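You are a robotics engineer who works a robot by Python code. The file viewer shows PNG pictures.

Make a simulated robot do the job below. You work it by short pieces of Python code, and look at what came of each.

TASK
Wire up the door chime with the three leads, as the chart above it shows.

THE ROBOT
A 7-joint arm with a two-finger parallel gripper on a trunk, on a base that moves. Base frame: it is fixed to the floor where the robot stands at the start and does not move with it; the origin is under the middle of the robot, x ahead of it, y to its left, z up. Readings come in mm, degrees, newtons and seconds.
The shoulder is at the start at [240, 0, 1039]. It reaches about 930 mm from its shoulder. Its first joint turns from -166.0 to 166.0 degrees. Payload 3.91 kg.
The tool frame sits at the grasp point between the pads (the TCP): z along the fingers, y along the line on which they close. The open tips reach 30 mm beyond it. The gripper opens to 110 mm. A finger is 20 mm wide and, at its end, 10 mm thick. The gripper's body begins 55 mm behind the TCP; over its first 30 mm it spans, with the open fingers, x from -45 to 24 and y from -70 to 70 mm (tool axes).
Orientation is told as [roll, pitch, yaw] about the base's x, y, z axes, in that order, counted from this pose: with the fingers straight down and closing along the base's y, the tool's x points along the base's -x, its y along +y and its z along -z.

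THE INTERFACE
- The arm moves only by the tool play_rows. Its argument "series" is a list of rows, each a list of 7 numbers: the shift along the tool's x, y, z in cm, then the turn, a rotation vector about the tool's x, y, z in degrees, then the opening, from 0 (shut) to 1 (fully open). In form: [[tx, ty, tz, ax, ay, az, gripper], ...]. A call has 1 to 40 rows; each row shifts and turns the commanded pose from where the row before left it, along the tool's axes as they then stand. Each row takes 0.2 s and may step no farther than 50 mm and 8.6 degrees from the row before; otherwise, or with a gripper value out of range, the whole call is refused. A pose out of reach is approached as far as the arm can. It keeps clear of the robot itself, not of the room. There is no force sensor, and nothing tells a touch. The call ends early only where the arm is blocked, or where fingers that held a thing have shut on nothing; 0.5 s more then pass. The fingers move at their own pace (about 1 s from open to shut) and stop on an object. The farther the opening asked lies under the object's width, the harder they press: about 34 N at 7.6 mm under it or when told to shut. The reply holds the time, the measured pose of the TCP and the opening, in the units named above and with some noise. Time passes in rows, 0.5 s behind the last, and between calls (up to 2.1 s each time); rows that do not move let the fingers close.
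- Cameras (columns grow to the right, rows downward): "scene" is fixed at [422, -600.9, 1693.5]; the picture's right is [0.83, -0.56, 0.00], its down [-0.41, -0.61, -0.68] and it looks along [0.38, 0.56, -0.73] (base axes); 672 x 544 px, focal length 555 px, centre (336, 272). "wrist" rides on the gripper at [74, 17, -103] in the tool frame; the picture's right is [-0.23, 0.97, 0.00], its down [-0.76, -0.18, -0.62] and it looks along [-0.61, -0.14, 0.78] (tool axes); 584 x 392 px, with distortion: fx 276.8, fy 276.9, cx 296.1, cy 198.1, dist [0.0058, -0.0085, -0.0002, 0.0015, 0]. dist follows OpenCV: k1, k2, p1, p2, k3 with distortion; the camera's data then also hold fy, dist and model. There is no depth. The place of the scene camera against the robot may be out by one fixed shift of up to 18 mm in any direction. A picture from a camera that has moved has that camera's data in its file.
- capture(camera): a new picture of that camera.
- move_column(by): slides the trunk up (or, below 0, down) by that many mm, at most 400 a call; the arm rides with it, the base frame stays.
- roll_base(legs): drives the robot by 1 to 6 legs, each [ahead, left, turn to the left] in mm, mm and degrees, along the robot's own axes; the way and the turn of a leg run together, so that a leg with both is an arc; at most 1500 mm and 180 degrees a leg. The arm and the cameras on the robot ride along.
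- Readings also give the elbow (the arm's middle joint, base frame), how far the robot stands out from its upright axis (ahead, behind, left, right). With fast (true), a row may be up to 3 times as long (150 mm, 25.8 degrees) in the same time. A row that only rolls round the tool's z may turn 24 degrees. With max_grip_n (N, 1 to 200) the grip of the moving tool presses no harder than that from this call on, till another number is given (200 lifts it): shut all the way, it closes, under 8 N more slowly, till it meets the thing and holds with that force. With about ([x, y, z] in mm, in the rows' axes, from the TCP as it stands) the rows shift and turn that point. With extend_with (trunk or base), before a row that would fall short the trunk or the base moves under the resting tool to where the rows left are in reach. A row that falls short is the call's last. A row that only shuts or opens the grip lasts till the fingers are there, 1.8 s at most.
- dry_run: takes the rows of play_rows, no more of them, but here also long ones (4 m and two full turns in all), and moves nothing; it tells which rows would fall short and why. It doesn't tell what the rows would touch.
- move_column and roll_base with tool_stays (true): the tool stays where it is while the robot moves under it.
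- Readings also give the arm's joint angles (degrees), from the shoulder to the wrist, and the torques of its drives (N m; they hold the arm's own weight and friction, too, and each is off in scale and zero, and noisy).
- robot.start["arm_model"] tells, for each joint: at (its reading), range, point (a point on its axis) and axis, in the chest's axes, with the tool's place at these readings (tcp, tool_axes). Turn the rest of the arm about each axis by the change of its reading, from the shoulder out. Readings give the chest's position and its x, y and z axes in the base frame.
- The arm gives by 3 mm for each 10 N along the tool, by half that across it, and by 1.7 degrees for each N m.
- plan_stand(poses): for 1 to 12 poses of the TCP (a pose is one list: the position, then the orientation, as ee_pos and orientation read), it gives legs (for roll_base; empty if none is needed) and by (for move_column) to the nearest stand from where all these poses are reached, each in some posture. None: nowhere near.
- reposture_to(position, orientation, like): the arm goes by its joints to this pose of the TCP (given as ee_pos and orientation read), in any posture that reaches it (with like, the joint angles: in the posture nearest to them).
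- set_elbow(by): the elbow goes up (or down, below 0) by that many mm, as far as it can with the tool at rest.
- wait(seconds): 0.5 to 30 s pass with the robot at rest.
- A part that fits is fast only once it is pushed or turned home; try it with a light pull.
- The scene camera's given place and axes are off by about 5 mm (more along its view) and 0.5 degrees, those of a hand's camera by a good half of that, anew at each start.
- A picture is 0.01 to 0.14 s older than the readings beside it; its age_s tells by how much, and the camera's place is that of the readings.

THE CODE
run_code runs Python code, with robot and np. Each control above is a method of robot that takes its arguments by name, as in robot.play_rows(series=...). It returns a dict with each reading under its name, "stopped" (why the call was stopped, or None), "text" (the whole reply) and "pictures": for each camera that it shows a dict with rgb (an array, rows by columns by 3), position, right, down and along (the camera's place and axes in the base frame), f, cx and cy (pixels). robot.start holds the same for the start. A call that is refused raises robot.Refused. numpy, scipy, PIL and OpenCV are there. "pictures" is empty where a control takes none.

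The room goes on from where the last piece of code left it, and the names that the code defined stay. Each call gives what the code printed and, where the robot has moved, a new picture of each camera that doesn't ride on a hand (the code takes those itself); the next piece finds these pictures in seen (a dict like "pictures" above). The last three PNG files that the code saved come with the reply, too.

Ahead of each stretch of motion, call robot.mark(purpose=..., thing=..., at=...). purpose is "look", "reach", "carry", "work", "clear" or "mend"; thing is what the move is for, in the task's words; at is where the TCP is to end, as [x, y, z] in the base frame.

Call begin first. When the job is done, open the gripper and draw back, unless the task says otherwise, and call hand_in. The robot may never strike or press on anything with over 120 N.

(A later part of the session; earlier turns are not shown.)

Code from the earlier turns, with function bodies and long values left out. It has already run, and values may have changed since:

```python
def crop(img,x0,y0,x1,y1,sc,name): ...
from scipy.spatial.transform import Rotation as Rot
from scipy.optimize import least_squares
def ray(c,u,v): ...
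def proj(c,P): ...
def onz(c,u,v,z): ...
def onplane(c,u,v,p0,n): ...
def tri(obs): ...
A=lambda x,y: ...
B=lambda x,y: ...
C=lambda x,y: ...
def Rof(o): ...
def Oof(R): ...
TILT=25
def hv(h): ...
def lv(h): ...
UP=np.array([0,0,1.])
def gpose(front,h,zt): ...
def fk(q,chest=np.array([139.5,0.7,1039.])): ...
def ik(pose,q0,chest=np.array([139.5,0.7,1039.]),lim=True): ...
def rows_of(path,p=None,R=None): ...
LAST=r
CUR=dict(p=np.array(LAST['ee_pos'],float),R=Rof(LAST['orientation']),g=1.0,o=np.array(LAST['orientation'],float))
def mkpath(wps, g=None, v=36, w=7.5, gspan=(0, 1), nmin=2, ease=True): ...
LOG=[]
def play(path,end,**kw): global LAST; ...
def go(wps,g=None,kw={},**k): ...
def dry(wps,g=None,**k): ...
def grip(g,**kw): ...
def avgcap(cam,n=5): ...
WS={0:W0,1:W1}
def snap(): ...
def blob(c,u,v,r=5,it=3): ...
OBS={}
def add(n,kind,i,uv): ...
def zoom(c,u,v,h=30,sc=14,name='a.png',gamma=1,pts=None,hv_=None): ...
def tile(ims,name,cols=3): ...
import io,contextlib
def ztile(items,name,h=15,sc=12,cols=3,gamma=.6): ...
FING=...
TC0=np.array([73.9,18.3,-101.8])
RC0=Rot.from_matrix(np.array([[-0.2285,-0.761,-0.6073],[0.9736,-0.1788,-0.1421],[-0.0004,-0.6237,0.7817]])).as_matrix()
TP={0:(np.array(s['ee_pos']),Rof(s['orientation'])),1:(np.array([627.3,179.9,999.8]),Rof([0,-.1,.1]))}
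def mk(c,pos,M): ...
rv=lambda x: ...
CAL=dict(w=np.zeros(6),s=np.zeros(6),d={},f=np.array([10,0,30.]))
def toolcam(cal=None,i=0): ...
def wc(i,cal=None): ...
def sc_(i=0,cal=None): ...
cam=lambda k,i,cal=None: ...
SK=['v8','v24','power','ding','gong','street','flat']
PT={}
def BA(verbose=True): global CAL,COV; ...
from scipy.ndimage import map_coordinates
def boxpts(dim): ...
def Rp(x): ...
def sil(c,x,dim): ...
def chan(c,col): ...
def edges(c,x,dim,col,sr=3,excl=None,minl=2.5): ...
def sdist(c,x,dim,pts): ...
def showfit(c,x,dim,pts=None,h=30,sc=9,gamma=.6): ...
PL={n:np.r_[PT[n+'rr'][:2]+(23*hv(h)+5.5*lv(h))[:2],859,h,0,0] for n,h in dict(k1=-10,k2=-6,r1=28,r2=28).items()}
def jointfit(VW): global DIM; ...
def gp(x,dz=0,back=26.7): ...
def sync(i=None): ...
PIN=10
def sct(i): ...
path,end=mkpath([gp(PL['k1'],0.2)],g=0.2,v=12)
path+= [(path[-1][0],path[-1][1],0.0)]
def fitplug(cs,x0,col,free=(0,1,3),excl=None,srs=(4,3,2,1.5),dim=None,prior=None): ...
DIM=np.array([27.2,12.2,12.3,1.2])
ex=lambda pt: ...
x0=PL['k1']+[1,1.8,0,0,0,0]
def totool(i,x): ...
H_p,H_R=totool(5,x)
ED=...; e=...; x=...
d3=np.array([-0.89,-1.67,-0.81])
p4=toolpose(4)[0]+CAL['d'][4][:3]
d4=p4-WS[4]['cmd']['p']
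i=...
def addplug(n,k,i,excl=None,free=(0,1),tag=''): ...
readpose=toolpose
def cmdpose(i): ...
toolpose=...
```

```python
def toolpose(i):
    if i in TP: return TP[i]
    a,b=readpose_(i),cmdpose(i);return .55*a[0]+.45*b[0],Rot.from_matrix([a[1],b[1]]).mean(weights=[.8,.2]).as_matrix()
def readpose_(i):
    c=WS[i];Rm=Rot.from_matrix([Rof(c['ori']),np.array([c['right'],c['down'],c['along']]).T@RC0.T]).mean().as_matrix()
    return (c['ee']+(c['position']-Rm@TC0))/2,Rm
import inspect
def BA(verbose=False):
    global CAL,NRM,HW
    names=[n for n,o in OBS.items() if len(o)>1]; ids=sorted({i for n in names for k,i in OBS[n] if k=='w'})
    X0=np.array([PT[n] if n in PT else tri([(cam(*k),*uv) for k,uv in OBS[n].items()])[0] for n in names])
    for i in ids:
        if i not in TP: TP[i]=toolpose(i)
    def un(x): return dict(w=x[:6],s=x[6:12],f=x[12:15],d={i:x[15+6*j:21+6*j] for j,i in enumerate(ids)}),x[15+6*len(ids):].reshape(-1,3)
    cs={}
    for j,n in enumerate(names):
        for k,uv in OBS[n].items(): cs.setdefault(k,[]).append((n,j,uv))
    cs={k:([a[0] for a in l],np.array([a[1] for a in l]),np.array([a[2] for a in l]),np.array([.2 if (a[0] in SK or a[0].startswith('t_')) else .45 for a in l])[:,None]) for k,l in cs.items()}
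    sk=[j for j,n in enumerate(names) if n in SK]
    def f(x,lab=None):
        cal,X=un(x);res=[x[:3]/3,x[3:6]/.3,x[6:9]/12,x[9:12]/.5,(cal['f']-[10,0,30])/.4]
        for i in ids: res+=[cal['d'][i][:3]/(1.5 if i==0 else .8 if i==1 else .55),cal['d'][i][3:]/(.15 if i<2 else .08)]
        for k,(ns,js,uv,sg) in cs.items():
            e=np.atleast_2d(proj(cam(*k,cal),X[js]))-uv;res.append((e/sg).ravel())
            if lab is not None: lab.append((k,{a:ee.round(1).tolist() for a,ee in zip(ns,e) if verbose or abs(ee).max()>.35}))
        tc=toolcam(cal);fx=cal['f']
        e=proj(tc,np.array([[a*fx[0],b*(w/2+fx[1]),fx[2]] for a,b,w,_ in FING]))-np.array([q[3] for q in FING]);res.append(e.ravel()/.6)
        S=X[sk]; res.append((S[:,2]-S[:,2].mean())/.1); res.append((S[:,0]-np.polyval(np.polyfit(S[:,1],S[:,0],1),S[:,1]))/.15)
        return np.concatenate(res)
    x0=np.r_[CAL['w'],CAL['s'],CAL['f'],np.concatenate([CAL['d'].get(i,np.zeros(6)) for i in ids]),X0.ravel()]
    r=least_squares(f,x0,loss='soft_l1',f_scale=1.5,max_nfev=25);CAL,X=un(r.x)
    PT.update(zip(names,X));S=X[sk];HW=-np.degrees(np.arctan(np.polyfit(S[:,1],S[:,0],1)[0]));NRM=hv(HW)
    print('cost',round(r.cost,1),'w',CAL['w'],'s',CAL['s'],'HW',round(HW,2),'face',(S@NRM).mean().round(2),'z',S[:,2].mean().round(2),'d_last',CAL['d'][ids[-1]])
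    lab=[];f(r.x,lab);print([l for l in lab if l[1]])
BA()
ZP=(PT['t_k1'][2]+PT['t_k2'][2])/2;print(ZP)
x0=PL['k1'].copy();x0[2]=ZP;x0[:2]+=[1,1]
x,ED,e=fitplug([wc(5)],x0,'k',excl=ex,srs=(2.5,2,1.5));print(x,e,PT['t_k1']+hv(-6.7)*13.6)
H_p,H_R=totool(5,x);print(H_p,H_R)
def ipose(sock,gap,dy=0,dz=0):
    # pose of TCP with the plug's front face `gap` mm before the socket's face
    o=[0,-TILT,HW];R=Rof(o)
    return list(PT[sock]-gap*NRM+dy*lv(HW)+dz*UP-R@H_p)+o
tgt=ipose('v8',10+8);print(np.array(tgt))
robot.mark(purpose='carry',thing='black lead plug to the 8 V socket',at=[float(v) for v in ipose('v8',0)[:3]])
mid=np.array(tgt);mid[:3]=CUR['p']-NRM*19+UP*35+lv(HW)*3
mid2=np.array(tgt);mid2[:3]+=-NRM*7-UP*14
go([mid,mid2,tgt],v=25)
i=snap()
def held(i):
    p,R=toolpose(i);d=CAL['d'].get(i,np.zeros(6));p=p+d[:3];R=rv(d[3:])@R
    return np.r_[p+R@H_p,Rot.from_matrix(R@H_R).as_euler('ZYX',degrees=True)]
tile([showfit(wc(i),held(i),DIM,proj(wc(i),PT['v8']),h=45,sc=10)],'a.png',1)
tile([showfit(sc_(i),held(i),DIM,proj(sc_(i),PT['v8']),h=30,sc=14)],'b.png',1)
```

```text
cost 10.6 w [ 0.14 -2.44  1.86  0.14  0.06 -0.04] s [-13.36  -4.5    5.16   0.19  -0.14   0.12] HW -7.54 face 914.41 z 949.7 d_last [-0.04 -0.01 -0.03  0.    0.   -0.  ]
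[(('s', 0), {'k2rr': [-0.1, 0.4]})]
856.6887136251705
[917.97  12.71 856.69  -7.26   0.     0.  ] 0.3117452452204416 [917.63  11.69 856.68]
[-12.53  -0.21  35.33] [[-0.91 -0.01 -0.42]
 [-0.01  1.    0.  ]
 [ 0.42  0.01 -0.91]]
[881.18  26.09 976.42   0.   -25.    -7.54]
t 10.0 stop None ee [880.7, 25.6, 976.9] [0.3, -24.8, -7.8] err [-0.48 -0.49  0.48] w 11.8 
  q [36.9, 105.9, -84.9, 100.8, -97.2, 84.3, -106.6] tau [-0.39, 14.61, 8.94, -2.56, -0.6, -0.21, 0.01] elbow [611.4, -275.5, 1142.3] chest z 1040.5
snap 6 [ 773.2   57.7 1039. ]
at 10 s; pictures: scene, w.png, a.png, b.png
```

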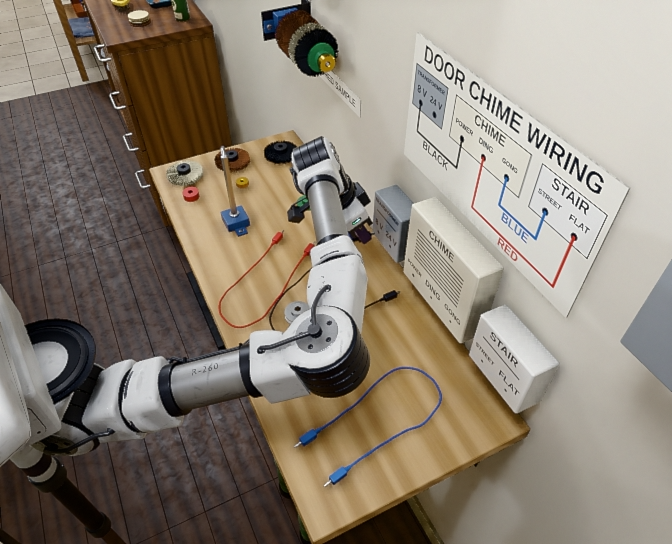

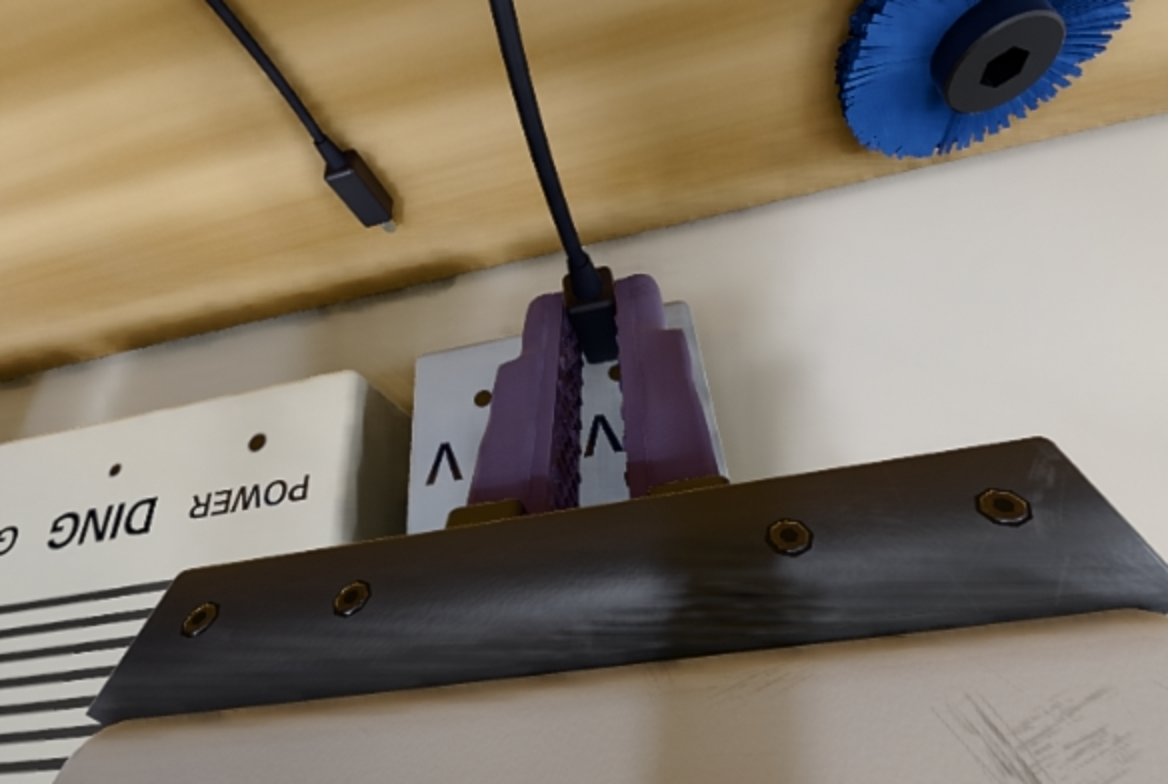

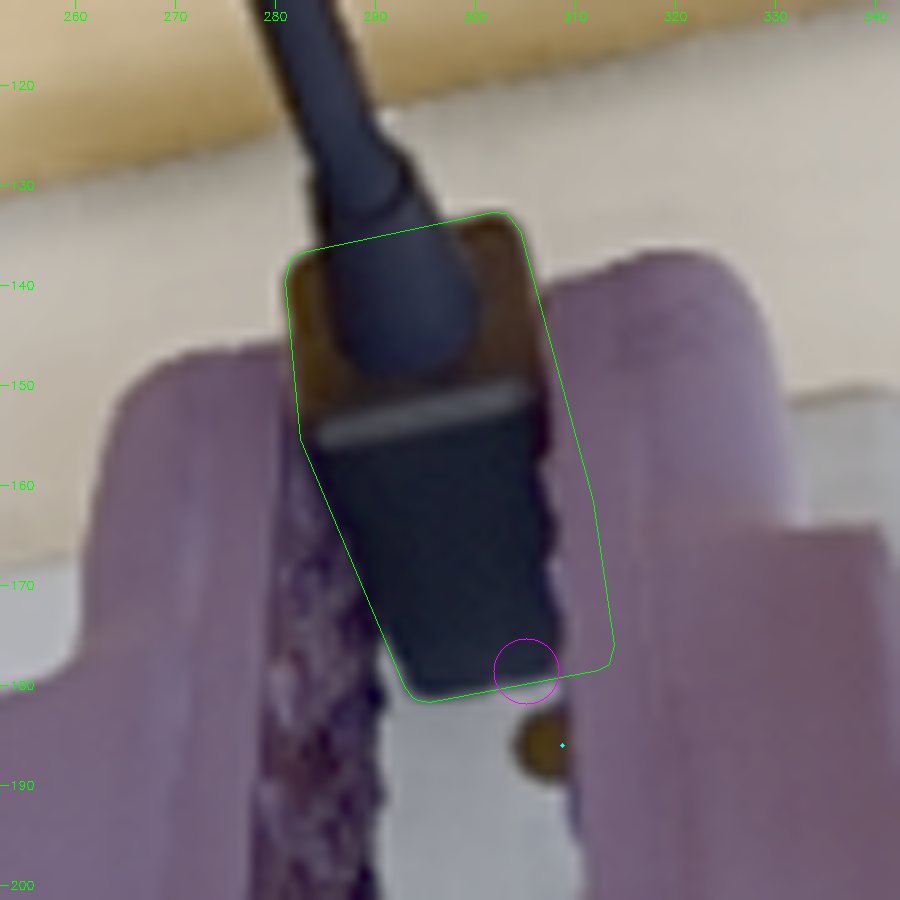

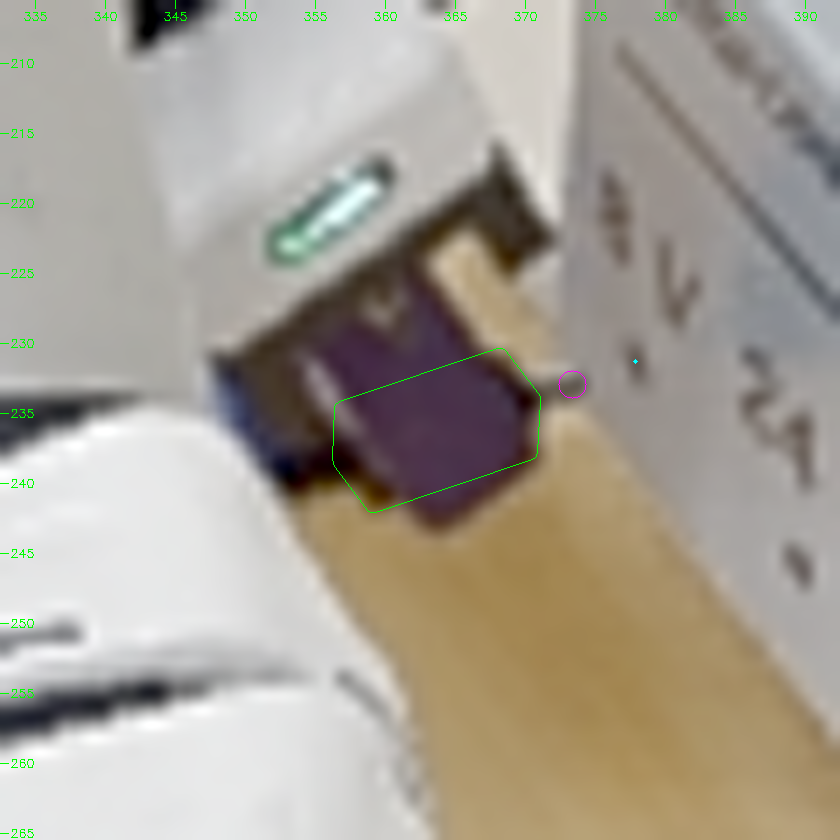

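```python
RAD=dict(v8=2.9,v24=2.9,power=2.9,ding=2.35,gong=2.35,street=2.35,flat=2.35)
def hole(i,n,amin=None,mask=None,show=None):
    c=wc(i);g=c['rgb'].astype(float)[...,2];X=PT[n].copy();t=lv(HW);r0=RAD[n]
    for it in range(3):
        pts=[];uvs=[]
        for a in np.radians(np.arange(0,360,10)):
            ds=np.arange(r0-1.5,r0+1.5,.05);Q=proj(c,X+ds[:,None]*(np.cos(a)*t+np.sin(a)*UP))
            pr=map_coordinates(g,[Q[:,1],Q[:,0]],order=3,mode='nearest');gr=np.gradient(pr);k=gr.argmax()
            w=np.clip(gr-.5*gr[k],0,None)
            if w.sum()<=0: continue
            d=w@ds/w.sum();pts.append((d*np.cos(a),d*np.sin(a),pr[-8:].min()-pr.min(),*proj(c,X+d*(np.cos(a)*t+np.sin(a)*UP))))
        pts=np.array(pts);pts=pts[pts[:,2]>.72*np.percentile(pts[:,2],85)]
        if mask: pts=pts[[mask(q[3:]) for q in pts]]
        r=least_squares(lambda x:np.r_[np.hypot(pts[:,0]-x[0],pts[:,1]-x[1])-x[2],(x[2]-r0)*1.0],[0,0,r0],loss='soft_l1',f_scale=.1)
        X=X+r.x[0]*t+r.x[1]*UP
    uv=proj(c,X);print(n,i,uv,'r',r.x[2].round(2),'n',len(pts),'off',((X-PT[n])@t).round(2),(X-PT[n])[2].round(2))
    if show is not None:
        with contextlib.redirect_stdout(io.StringIO()): show.append(zoom(c,*uv,h=12,sc=14,name=None,pts=np.vstack([pts[:,3:],uv])))
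    return uv
sh=[]
for n in('v8','power','ding'): hole(3,n)
for n in('v8','v24','power','ding'): add(n,'w',6,hole(6,n,show=sh,mask=(lambda q:q[0]<307.8) if n=='v8' else (lambda q:q[0]<243.5) if n=='v24' else None))
with contextlib.redirect_stdout(io.StringIO()): sh.append(zoom(wc(6),*proj(wc(6),PT['blueb']),h=16,sc=10,name=None,gamma=.6,pts=proj(wc(6),PT['blueb'])))
tile(sh,'a.png')
x,ED,e=fitplug([sc_(6)],PL['k2'],'k',free=(0,1),srs=(2,1.5));x2,ED,e=fitplug([sc_(5)],PL['k2'],'k',free=(0,1),srs=(2,1.5));print('k2 moved',x-x2)
if np.abs(x-x2).max()<.15: addplug('k2','w',6)
BA()
def offs(i,n):
    x=held(i);tip=x[:3]+Rp(x)[:,0]*PIN;d=PT[n]-tip;o=np.array([d@NRM,d@lv(HW),d[2]]);print('socket minus tip (ahead,left,up)',o,'plug angles',x[3:],'HW',HW);return o
ZP=(PT['t_k1'][2]+PT['t_k2'][2])/2;x0[2]=ZP
x,ED,e=fitplug([wc(5)],x0,'k',excl=ex,srs=(2.5,2,1.5));H_p,H_R=totool(5,x);print(H_p,ZP)
o=offs(6,'v8')
```

```text
v8 3 [332.14 224.26] r 3.13 n 36 off -0.01 -0.04
power 3 [154.52 256.79] r 3.26 n 36 off -0.01 -0.02
ding 3 [ 86.71 269.13] r 2.25 n 36 off 0.0 -0.03
v8 6 [308.35 185.8 ] r 3.02 n 17 off -0.26 -0.23
v24 6 [241.03 198.78] r 3.08 n 25 off 0.0 -0.18
power 6 [128.18 220.8 ] r 3.3 n 36 off 0.25 0.04
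ding 6 [ 57.11 234.59] r 2.25 n 36 off 0.48 0.14
k2 moved [-0.   -0.02  0.    0.    0.    0.  ]
cost 11.6 w [ 0.09 -2.42  1.83  0.16  0.05 -0.03] s [-13.13  -4.98   5.47   0.19  -0.16   0.12] HW -7.52 face 914.53 z 949.58 d_last [-0.19  0.18  0.24  0.03 -0.01 -0.03]
[(('s', 0), {'k2rr': [-0.1, 0.4]})]
[-12.6   -0.24  35.44] 856.5767814135463
socket minus tip (ahead,left,up) [ 8.69  0.33 -0.75] plug angles [-8.27 -0.07  0.01] HW -7.522855137282435
at 10 s; pictures: a.png
```

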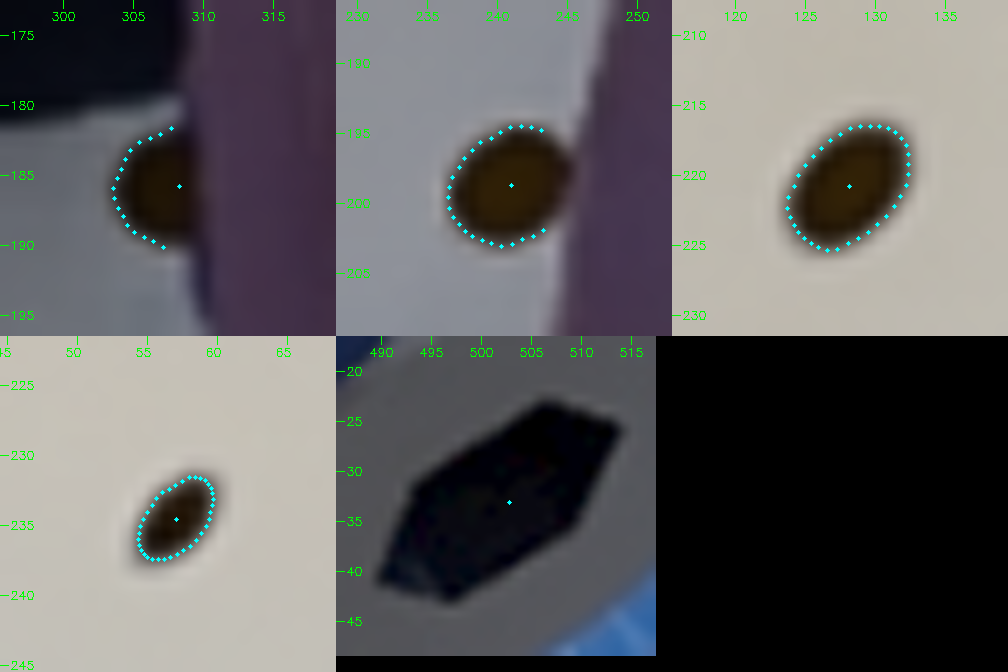

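```python
RAD.update(v8=3.1,v24=3.1,power=3.27,ding=2.25,gong=2.25,street=2.25,flat=2.25)
add('blueb','w',6,(501.9,33.0))
def rel(a,l=0,u=0,dyaw=0,g=None,v=4,**k):
    return go([list(CUR['p']+a*NRM+l*lv(HW)+u*UP)+list(CUR['o']+[0,0,dyaw])],g=g,v=v,**k)
def locate(i,obs,sig=.2):
    # refine pose of picture i from known points
    if i not in TP: TP[i]=toolpose(i)
    def f(d):
        cal=dict(CAL);cal['d']={i:d};c=wc(i,cal)
        return np.r_[d[:3]/.7,d[3:]/.1,np.concatenate([(proj(c,PT[n])-uv)/sig for n,uv in obs.items()])]
    r=least_squares(f,np.zeros(6),loss='soft_l1',f_scale=1.5);CAL['d'][i]=r.x;print('d',r.x,'res',(r.fun[6:]*sig))
robot.mark(purpose='work',thing='push black lead plug into the 8 V socket',at=[float(v) for v in ipose('v8',0)[:3]])
rel(o[0]-1.5,o[1],o[2],ease=False)
i=snap();sh=[]
ob={n:hole(i,n,show=sh,mask=(lambda q:q[0]<241) if n=='v24' else None) for n in('v24','power','ding')}
addplug('k2','w',i);ob['t_k2']=OBS['t_k2'][('w',i)]
locate(i,ob);o=offs(i,'v8')
tile([showfit(wc(i),held(i),DIM,proj(wc(i),PT['v8']),h=35,sc=8),showfit(sc_(i),held(i),DIM,proj(sc_(i),PT['v8']),h=20,sc=14)],'a.png',2)
```

```text
t 10.9 stop None ee [887.5, 25.0, 975.9] [0.3, -24.8, -7.8] err [-0.85 -0.47  0.22] w 11.8 
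  q [36.4, 105.6, -85.3, 99.3, -97.4, 84.0, -107.5] tau [-0.11, 15.48, 9.15, -2.28, -0.59, -0.15, 0.03] elbow [612.6, -273.5, 1140.2] chest z 1040.4
snap 7 [ 782.3   56.5 1037.2]
v24 7 [236.38 195.85] r 3.12 n 33 off 0.11 0.22
power 7 [119.47 218.93] r 3.27 n 36 off 0.28 0.37
ding 7 [ 46.22 233.44] r 2.24 n 36 off 0.4 0.53
d [-0.04 -0.11 -0.19  0.05 -0.02 -0.05] res [ 0.05  0.03 -0.04 -0.   -0.01 -0.1  -0.01  0.06]
socket minus tip (ahead,left,up) [0.91 0.38 0.86] plug angles [-8.3  -0.02  0.03] HW -7.522855137282435
at 11 s; pictures: scene, w.png, a.png
```

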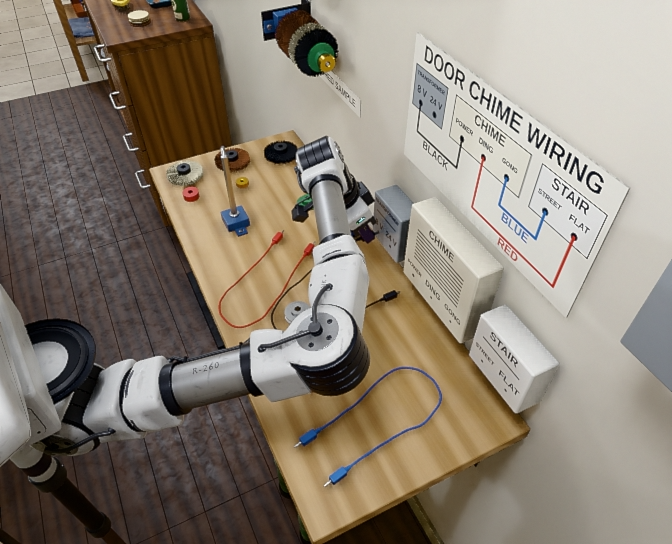

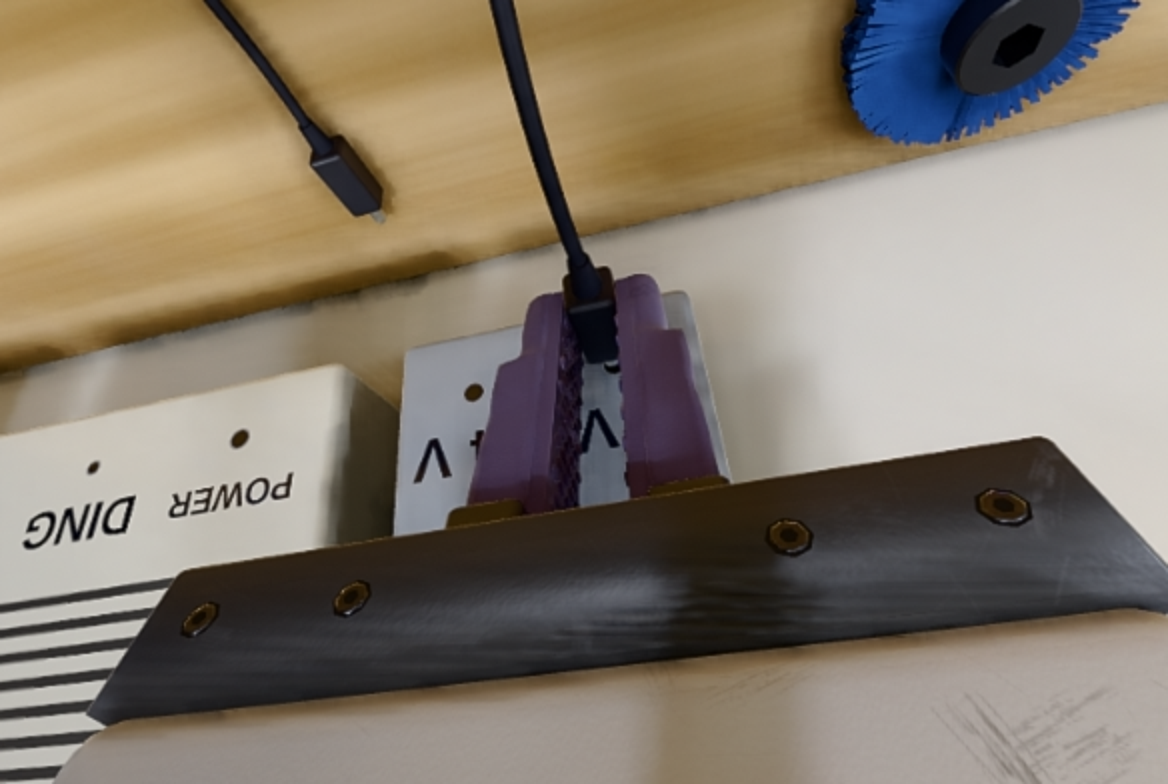

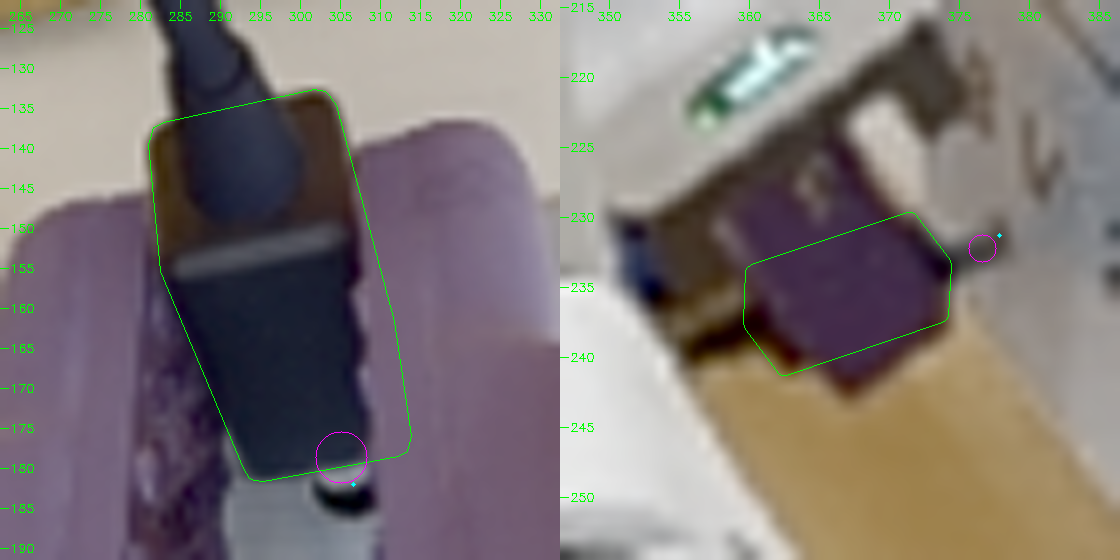

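```python
def steps(lst,g=None,**kw):
    p=CUR['p'].copy();path=[]
    for st in lst:
        p=p+st[0]*NRM+st[1]*lv(HW)+st[2]*UP;path.append((p,CUR['R'],st[3] if len(st)>3 else (path[-1][2] if path else CUR['g'])))
    return play(path,np.r_[p,CUR['o']],**kw)
def check(sock,vis,masks={},extra=None):
    i=snap();sh=[]
    ob={n:hole(i,n,show=sh,mask=masks.get(n)) for n in vis}
    if extra: ob.update(extra(i))
    locate(i,ob);o=offs(i,sock)
    tile([showfit(wc(i),held(i),DIM,proj(wc(i),PT[sock]),h=35,sc=8),showfit(sc_(i),held(i),DIM,proj(sc_(i),PT[sock]),h=20,sc=14)],'a.png',2)
    return i,o,ob
def k2x(i):
    c=wc(i);x,ED,e=fitplug([c],PL['k2'],'k',free=(0,1),srs=(5,4,3,2,1.5));return {'t_k2':proj(c,x[:3]-Rp(x)[:,0]*DIM[0]/2)}
steps([(0,.3,.8),(.5,0,0),(1,0,0),(1.5,0,0),(2,0,0)])
i,o,ob=check('v8',('v24','power','ding'),extra=k2x)
```

```text
t 12.1 stop None ee [892.0, 24.2, 976.8] [0.0, -24.6, -7.9] err [-1.35 -0.92  0.32] w 11.8 
  q [35.9, 105.6, -85.5, 98.1, -97.2, 84.1, -108.2] tau [-1.19, 15.56, 9.7, -3.89, -1.06, -0.84, -0.03] elbow [615.6, -269.5, 1136.9] chest z 1040.5
snap 8 [ 787.3   57.6 1039.2]
v24 8 [233.85 192.15] r 3.12 n 36 off 0.65 1.01
power 8 [115.62 215.62] r 3.26 n 36 off 1.37 1.22
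ding 8 [ 41.82 230.33] r 2.25 n 36 off 1.85 1.42
d [-0.95 -0.11 -0.36  0.09 -0.   -0.05] res [ 0.    0.04 -0.08  0.02  0.02 -0.07  0.04 -0.04]
socket minus tip (ahead,left,up) [-2.82  0.21  0.12] plug angles [-8.41  0.2  -0.11] HW -7.522855137282435
at 12 s; pictures: scene, w.png, a.png
```

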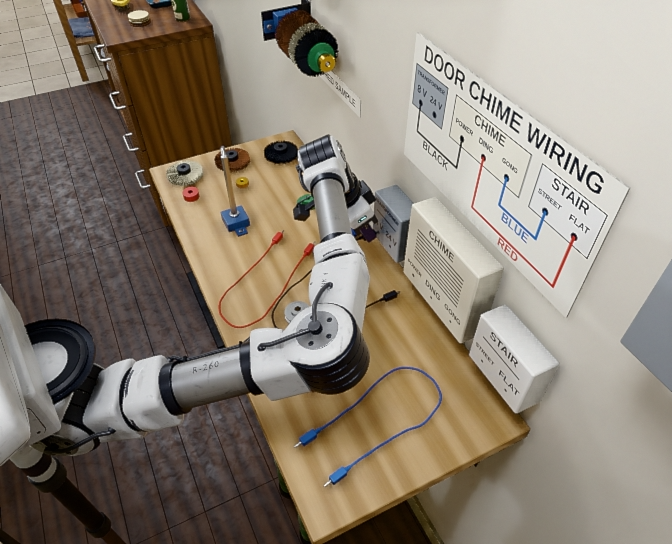

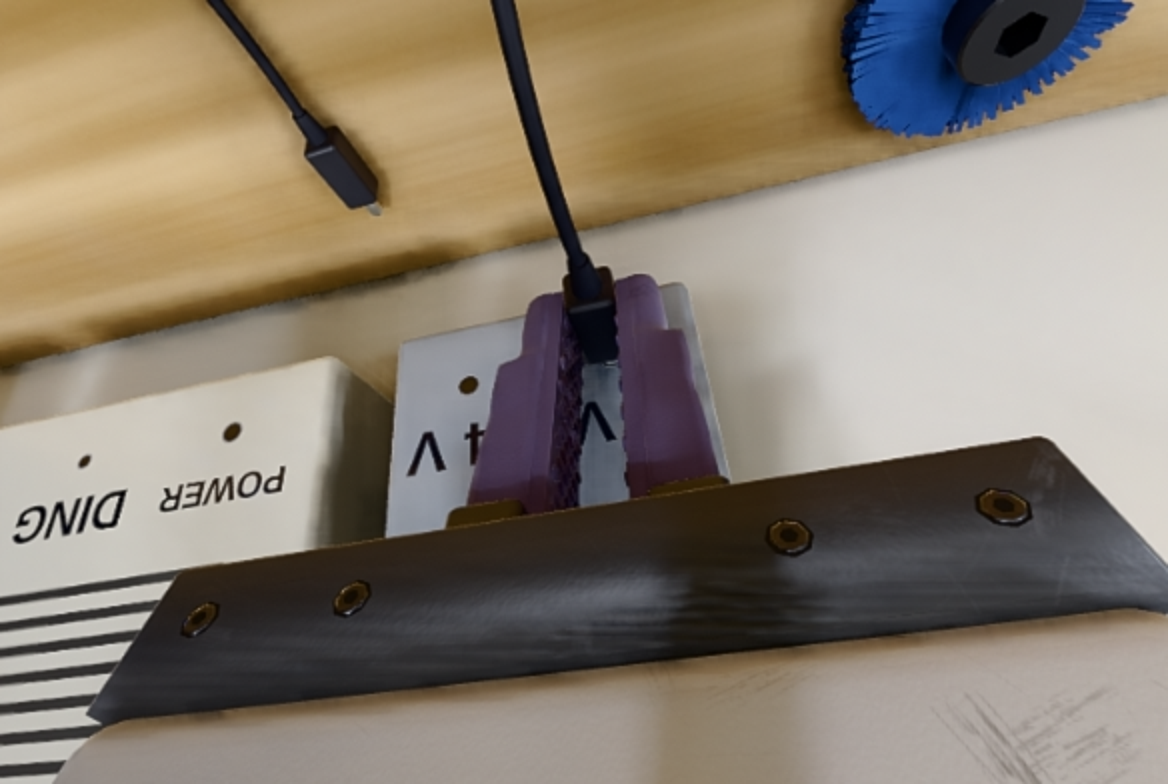

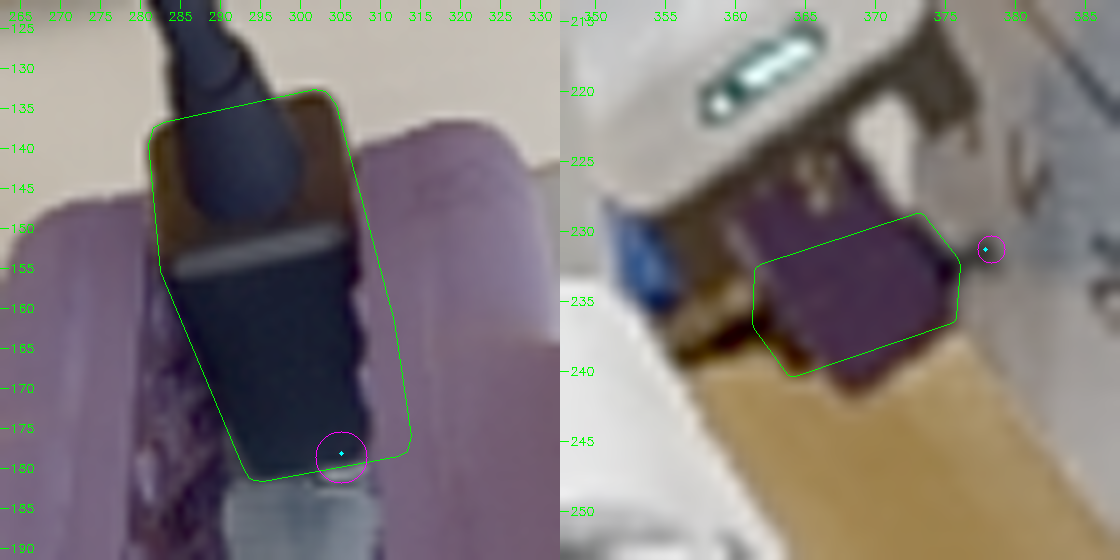

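```python
def force(r,r0):
    q=np.array(r['joint angles']);J=[]
    def pt(q): p,R,_=fk(q);return p+R@H_p
    for j in range(7):
        d=np.zeros(7);d[j]=.01;J.append((pt(q+d)-pt(q))/np.radians(.01)/1000)
    w=1/np.array([.3,.5,.3,.25,.07,.07,.05]);dt=np.array(r['joint torques'])-np.array(r0['joint torques'])
    F=np.linalg.lstsq(np.array(J)*w[:,None],dt*w,rcond=None)[0];F=np.array([F@NRM,F@lv(HW),F[2]]);print('force by hand (ahead,left,up)',F);return F
REF=LOG[-2][1];force(LAST,REF)
steps([(2,0,0),(2,0,0),(1,0,0)])
force(LAST,REF)
i,o,ob=check('v8',('v24','power','ding'),extra=k2x)
```

```text
force by hand (ahead,left,up) [ 3.53  2.16 -0.05]
t 13.1 stop None ee [894.5, 23.7, 976.5] [0.1, -24.2, -7.9] err [-3.81 -0.76  0.02] w 11.8 
  q [35.6, 105.6, -85.5, 97.1, -96.7, 84.2, -109.0] tau [-0.39, 15.74, 9.86, -4.98, -2.27, -1.55, -0.02] elbow [618.5, -268.1, 1138.4] chest z 1040.5
force by hand (ahead,left,up) [ 9.69  3.27 -0.1 ]
snap 9 [ 789.6   57.8 1040.3]
v24 9 [232.2  190.02] r 3.08 n 36 off 1.11 1.18
power 9 [112.63 213.71] r 3.24 n 36 off 2.22 1.22
ding 9 [ 38.32 228.46] r 2.24 n 36 off 3.05 1.27
d [-1.77 -0.06 -0.03  0.01  0.13 -0.01] res [ 0.02  0.1   0.04  0.03  0.03 -0.03 -0.13 -0.15]
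socket minus tip (ahead,left,up) [-5.25  0.2   0.05] plug angles [-8.37  0.63 -0.21] HW -7.522855137282435
at 13 s; pictures: scene, w.png, a.png
```

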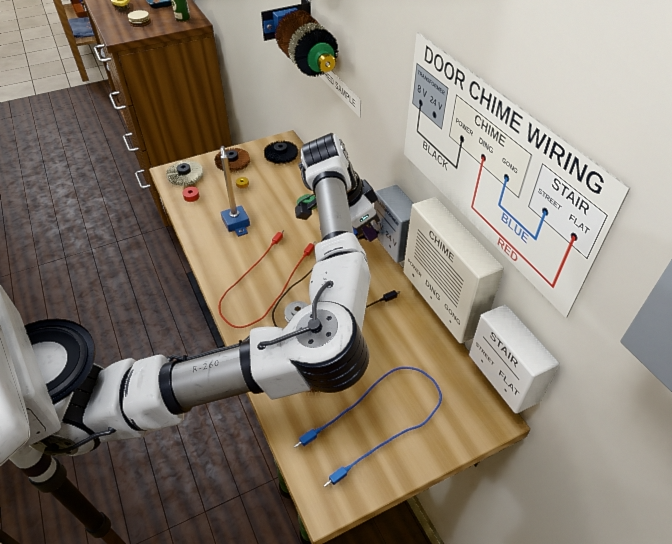

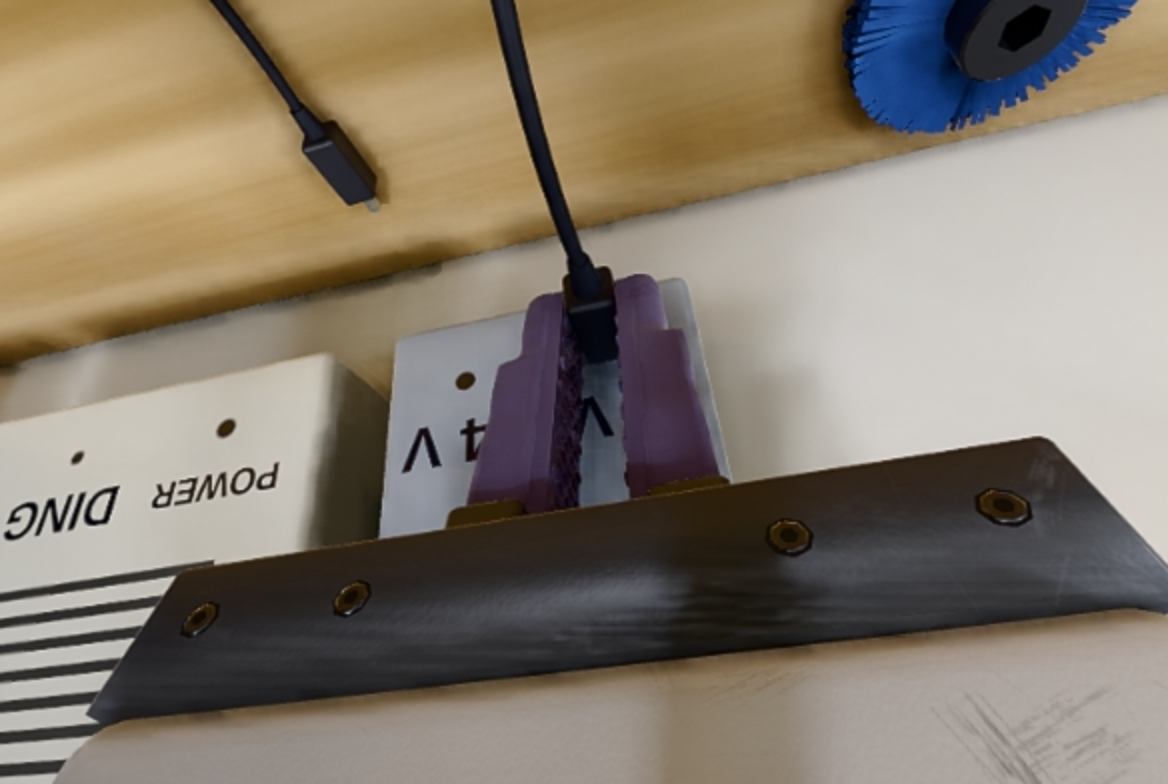

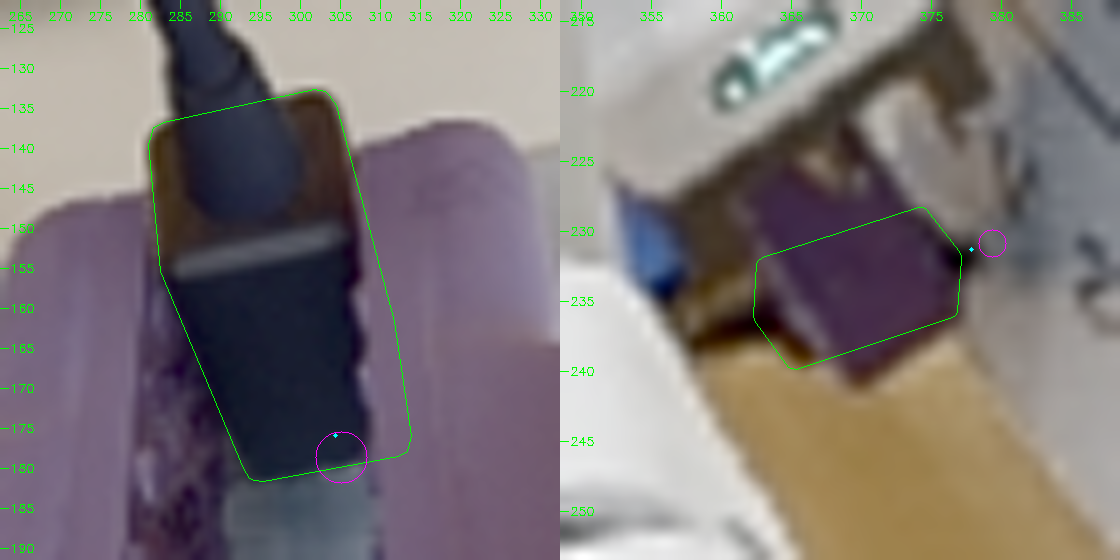

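```python
def steps(lst,dpitch=0,dyaw=0,**kw):
    f=CUR['p']+CUR['R']@H_p;path=[];n=len(lst)
    for k,st in enumerate(lst):
        f=f+st[0]*NRM+st[1]*lv(HW)+st[2]*UP;o=CUR['o']+np.array([0,dpitch,dyaw])*(k+1)/n;R=Rof(o)
        path.append((f-R@H_p,R,st[3] if len(st)>3 else (path[-1][2] if path else CUR['g'])))
    return play(path,np.r_[path[-1][0],o],**kw)
def check(sock,vis,masks={},extra=None,contact=False):
    i=snap();sh=[]
    if contact: TP[i]=readpose_(i)
    ob={n:hole(i,n,show=sh,mask=masks.get(n)) for n in vis}
    if extra: ob.update(extra(i))
    locate(i,ob);o=offs(i,sock)
    tile([showfit(wc(i),held(i),DIM,proj(wc(i),PT[sock]),h=35,sc=8),showfit(sc_(i),held(i),DIM,proj(sc_(i),PT[sock]),h=20,sc=14)],'a.png',2)
    return i,o,ob
steps([(2,0,0),(2,0,0),(2,0,0)],dpitch=-.7,dyaw=.5)
force(LAST,REF)
i,o,ob=check('v8',('v24','power','ding'),extra=k2x,contact=True)
```

```text
t 13.9 stop None ee [899.1, 22.8, 977.8] [-0.2, -24.6, -7.3] err [-4.8  -0.69  1.65] w 11.8 
  q [35.3, 105.6, -85.9, 96.5, -97.2, 83.9, -109.8] tau [-0.34, 15.96, 9.69, -6.34, -3.08, -1.92, -0.09] elbow [615.0, -267.7, 1136.9] chest z 1040.4
force by hand (ahead,left,up) [14.05  3.77 -0.44]
snap 10 [ 792.7   56.  1038. ]
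v24 10 [228.87 186.05] r 3.13 n 36 off -0.45 0.34
power 10 [106.5  209.64] r 3.28 n 36 off -0.17 0.36
ding 10 [ 30.63 224.36] r 2.27 n 36 off 0.15 0.41
d [-0.04  0.51 -0.24 -0.02 -0.07 -0.08] res [ 0.08 -0.1  -0.01 -0.02 -0.1  -0.02  0.04  0.16]
socket minus tip (ahead,left,up) [-9.82  0.15 -0.16] plug angles [-8.06  0.22 -0.44] HW -7.522855137282435
at 14 s; pictures: scene, w.png, a.png
```

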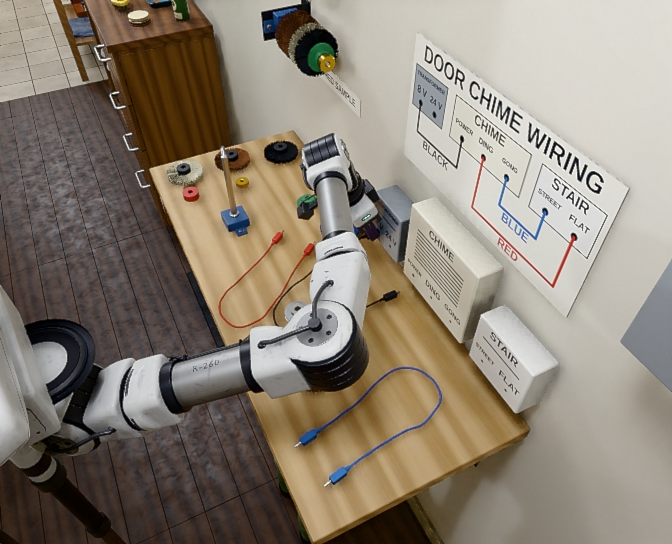

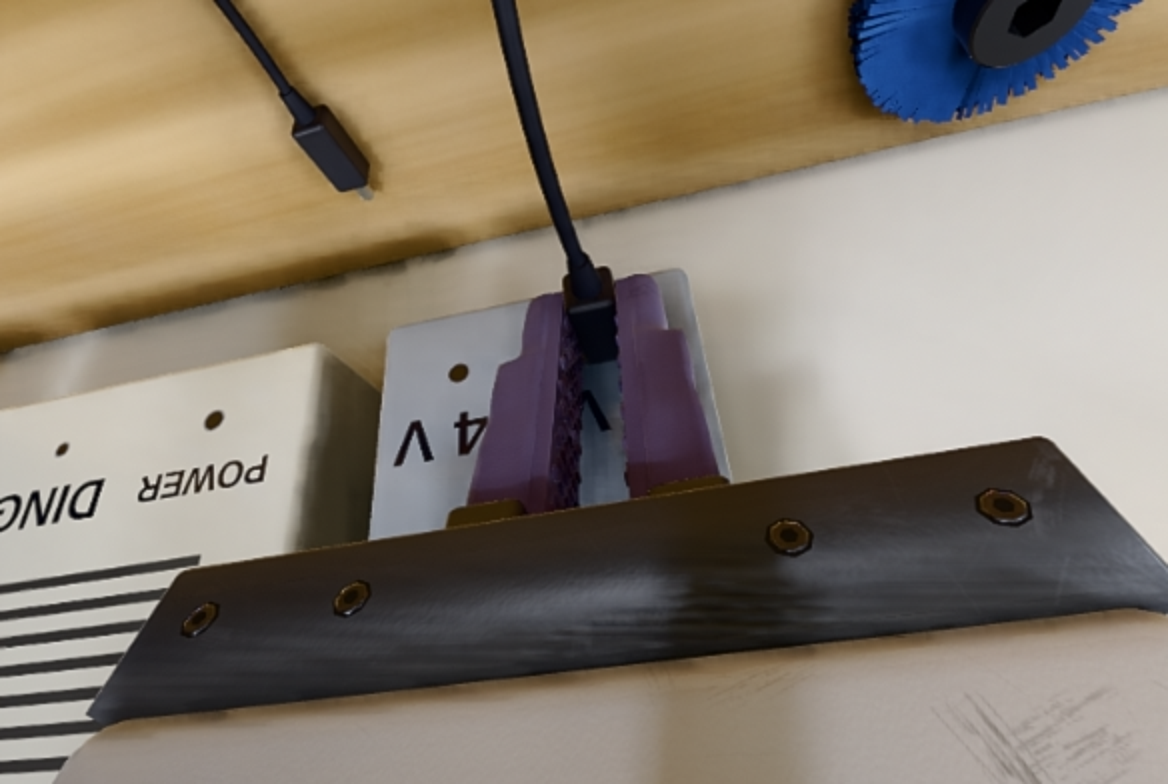

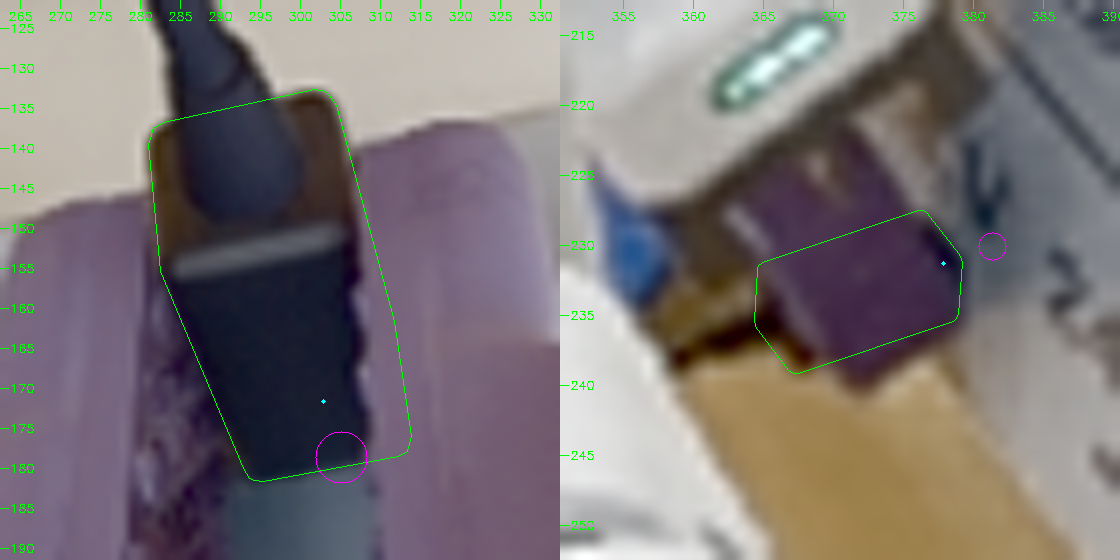

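```python
steps([(2,0,0)])
force(LAST,REF)
i,o,ob=check('v8',('v24','power','ding'),extra=k2x,contact=True)
```

```text
t 14.3 stop None ee [899.2, 22.7, 977.9] [-0.3, -24.4, -7.1] err [-6.68 -0.52  1.75] w 11.8 
  q [35.2, 105.5, -85.9, 96.2, -97.0, 84.0, -110.0] tau [0.41, 16.27, 10.75, -7.78, -3.77, -2.17, -0.14] elbow [617.5, -268.7, 1138.9] chest z 1040.4
force by hand (ahead,left,up) [16.76  3.64  1.36]
snap 11 [ 794.1   55.3 1038.6]
v24 11 [228.8  185.95] r 3.12 n 36 off -0.4 0.86
power 11 [106.24 209.51] r 3.25 n 36 off 0.31 1.06
ding 11 [ 30.35 224.1 ] r 2.24 n 36 off 1.09 1.17
d [-0.47  0.8  -0.41  0.01 -0.08 -0.16] res [ 0.06 -0.06  0.01 -0.07 -0.15 -0.    0.1   0.12]
socket minus tip (ahead,left,up) [-9.96  0.16 -0.03] plug angles [-8.03  0.43 -0.5 ] HW -7.522855137282435
at 14 s; pictures: scene, w.png, a.png
```

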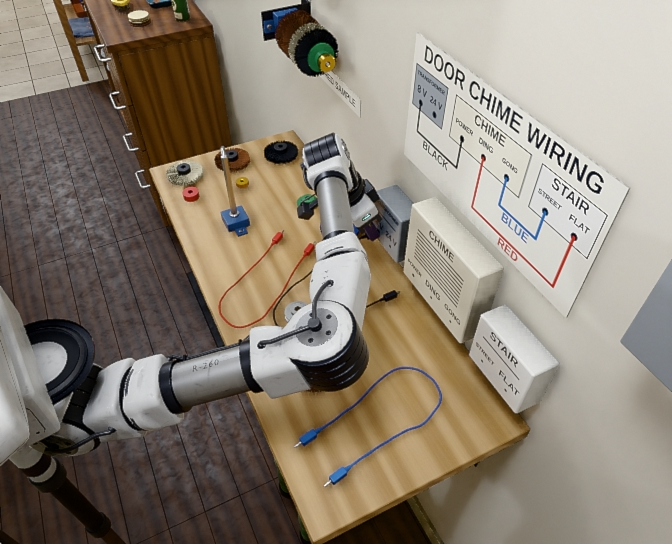

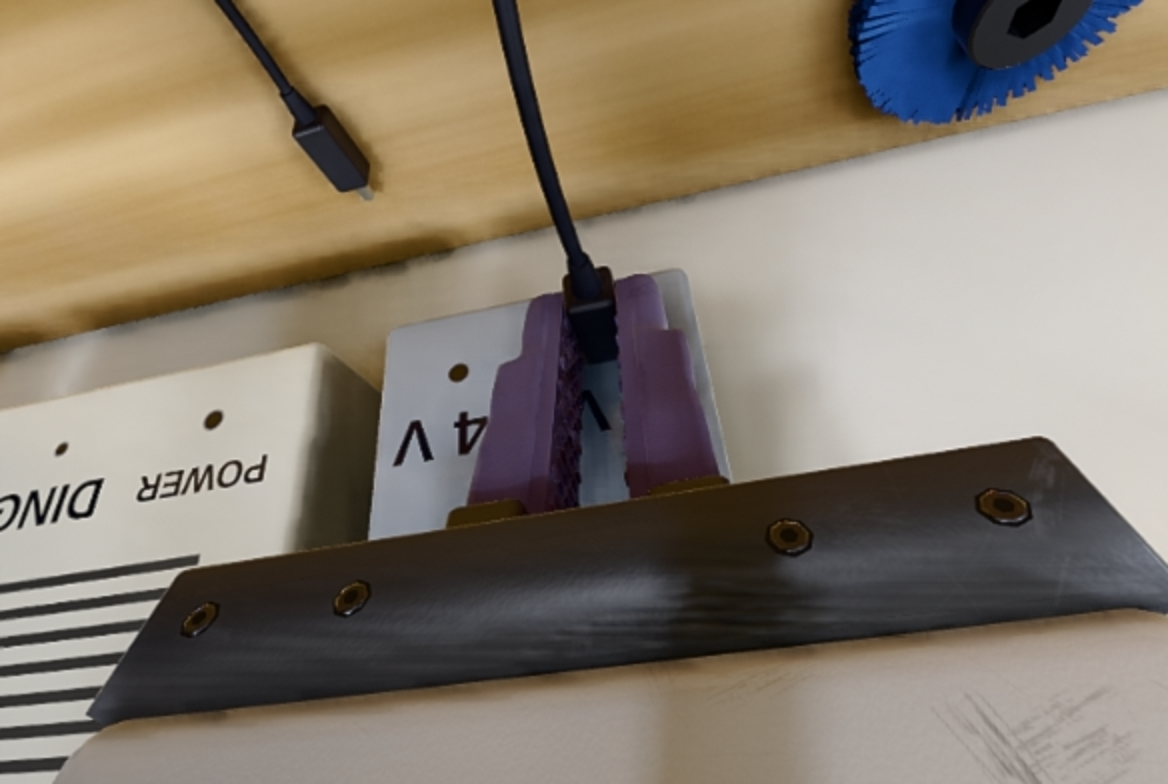

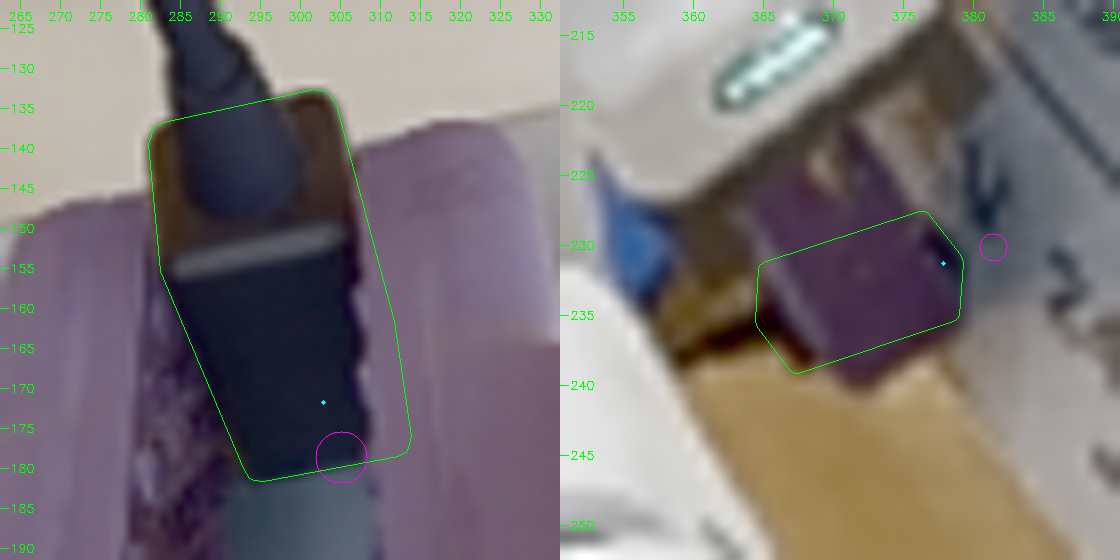

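```python
robot.mark(purpose='work',thing='light pull on the black plug in 8 V',at=[float(v) for v in ipose('v8',0)[:3]])
steps([(-4,0,0),(-3,0,0),(-1.2,0,0)],dpitch=.6)
force(LAST,REF)
i,o,ob=check('v8',('v24','power','ding'),extra=k2x,contact=True)
```

```text
t 15.2 stop None ee [898.7, 22.5, 977.5] [-0.1, -25.1, -7.1] err [ 0.67 -1.76  1.07] w 11.8 
  q [35.7, 105.6, -85.7, 97.3, -97.7, 83.5, -109.6] tau [-1.17, 14.84, 9.62, -1.0, 0.0, -0.27, -0.11] elbow [616.9, -266.9, 1138.9] chest z 1039.3
force by hand (ahead,left,up) [-2.55  1.31  0.01]
snap 12 [ 791.1   55.4 1037.7]
v24 12 [228.87 186.27] r 3.14 n 36 off -0.54 0.83
power 12 [106.01 210.3 ] r 3.28 n 36 off -0.11 1.24
ding 12 [ 29.57 225.35] r 2.26 n 36 off 0.47 1.59
d [ 0.08  0.55 -0.72  0.11 -0.09 -0.18] res [ 0.09  0.01 -0.01 -0.05 -0.11 -0.15  0.05  0.16]
socket minus tip (ahead,left,up) [-9.61  0.1  -0.25] plug angles [-7.86 -0.33 -0.2 ] HW -7.522855137282435
at 15 s; pictures: scene, w.png, a.png
```

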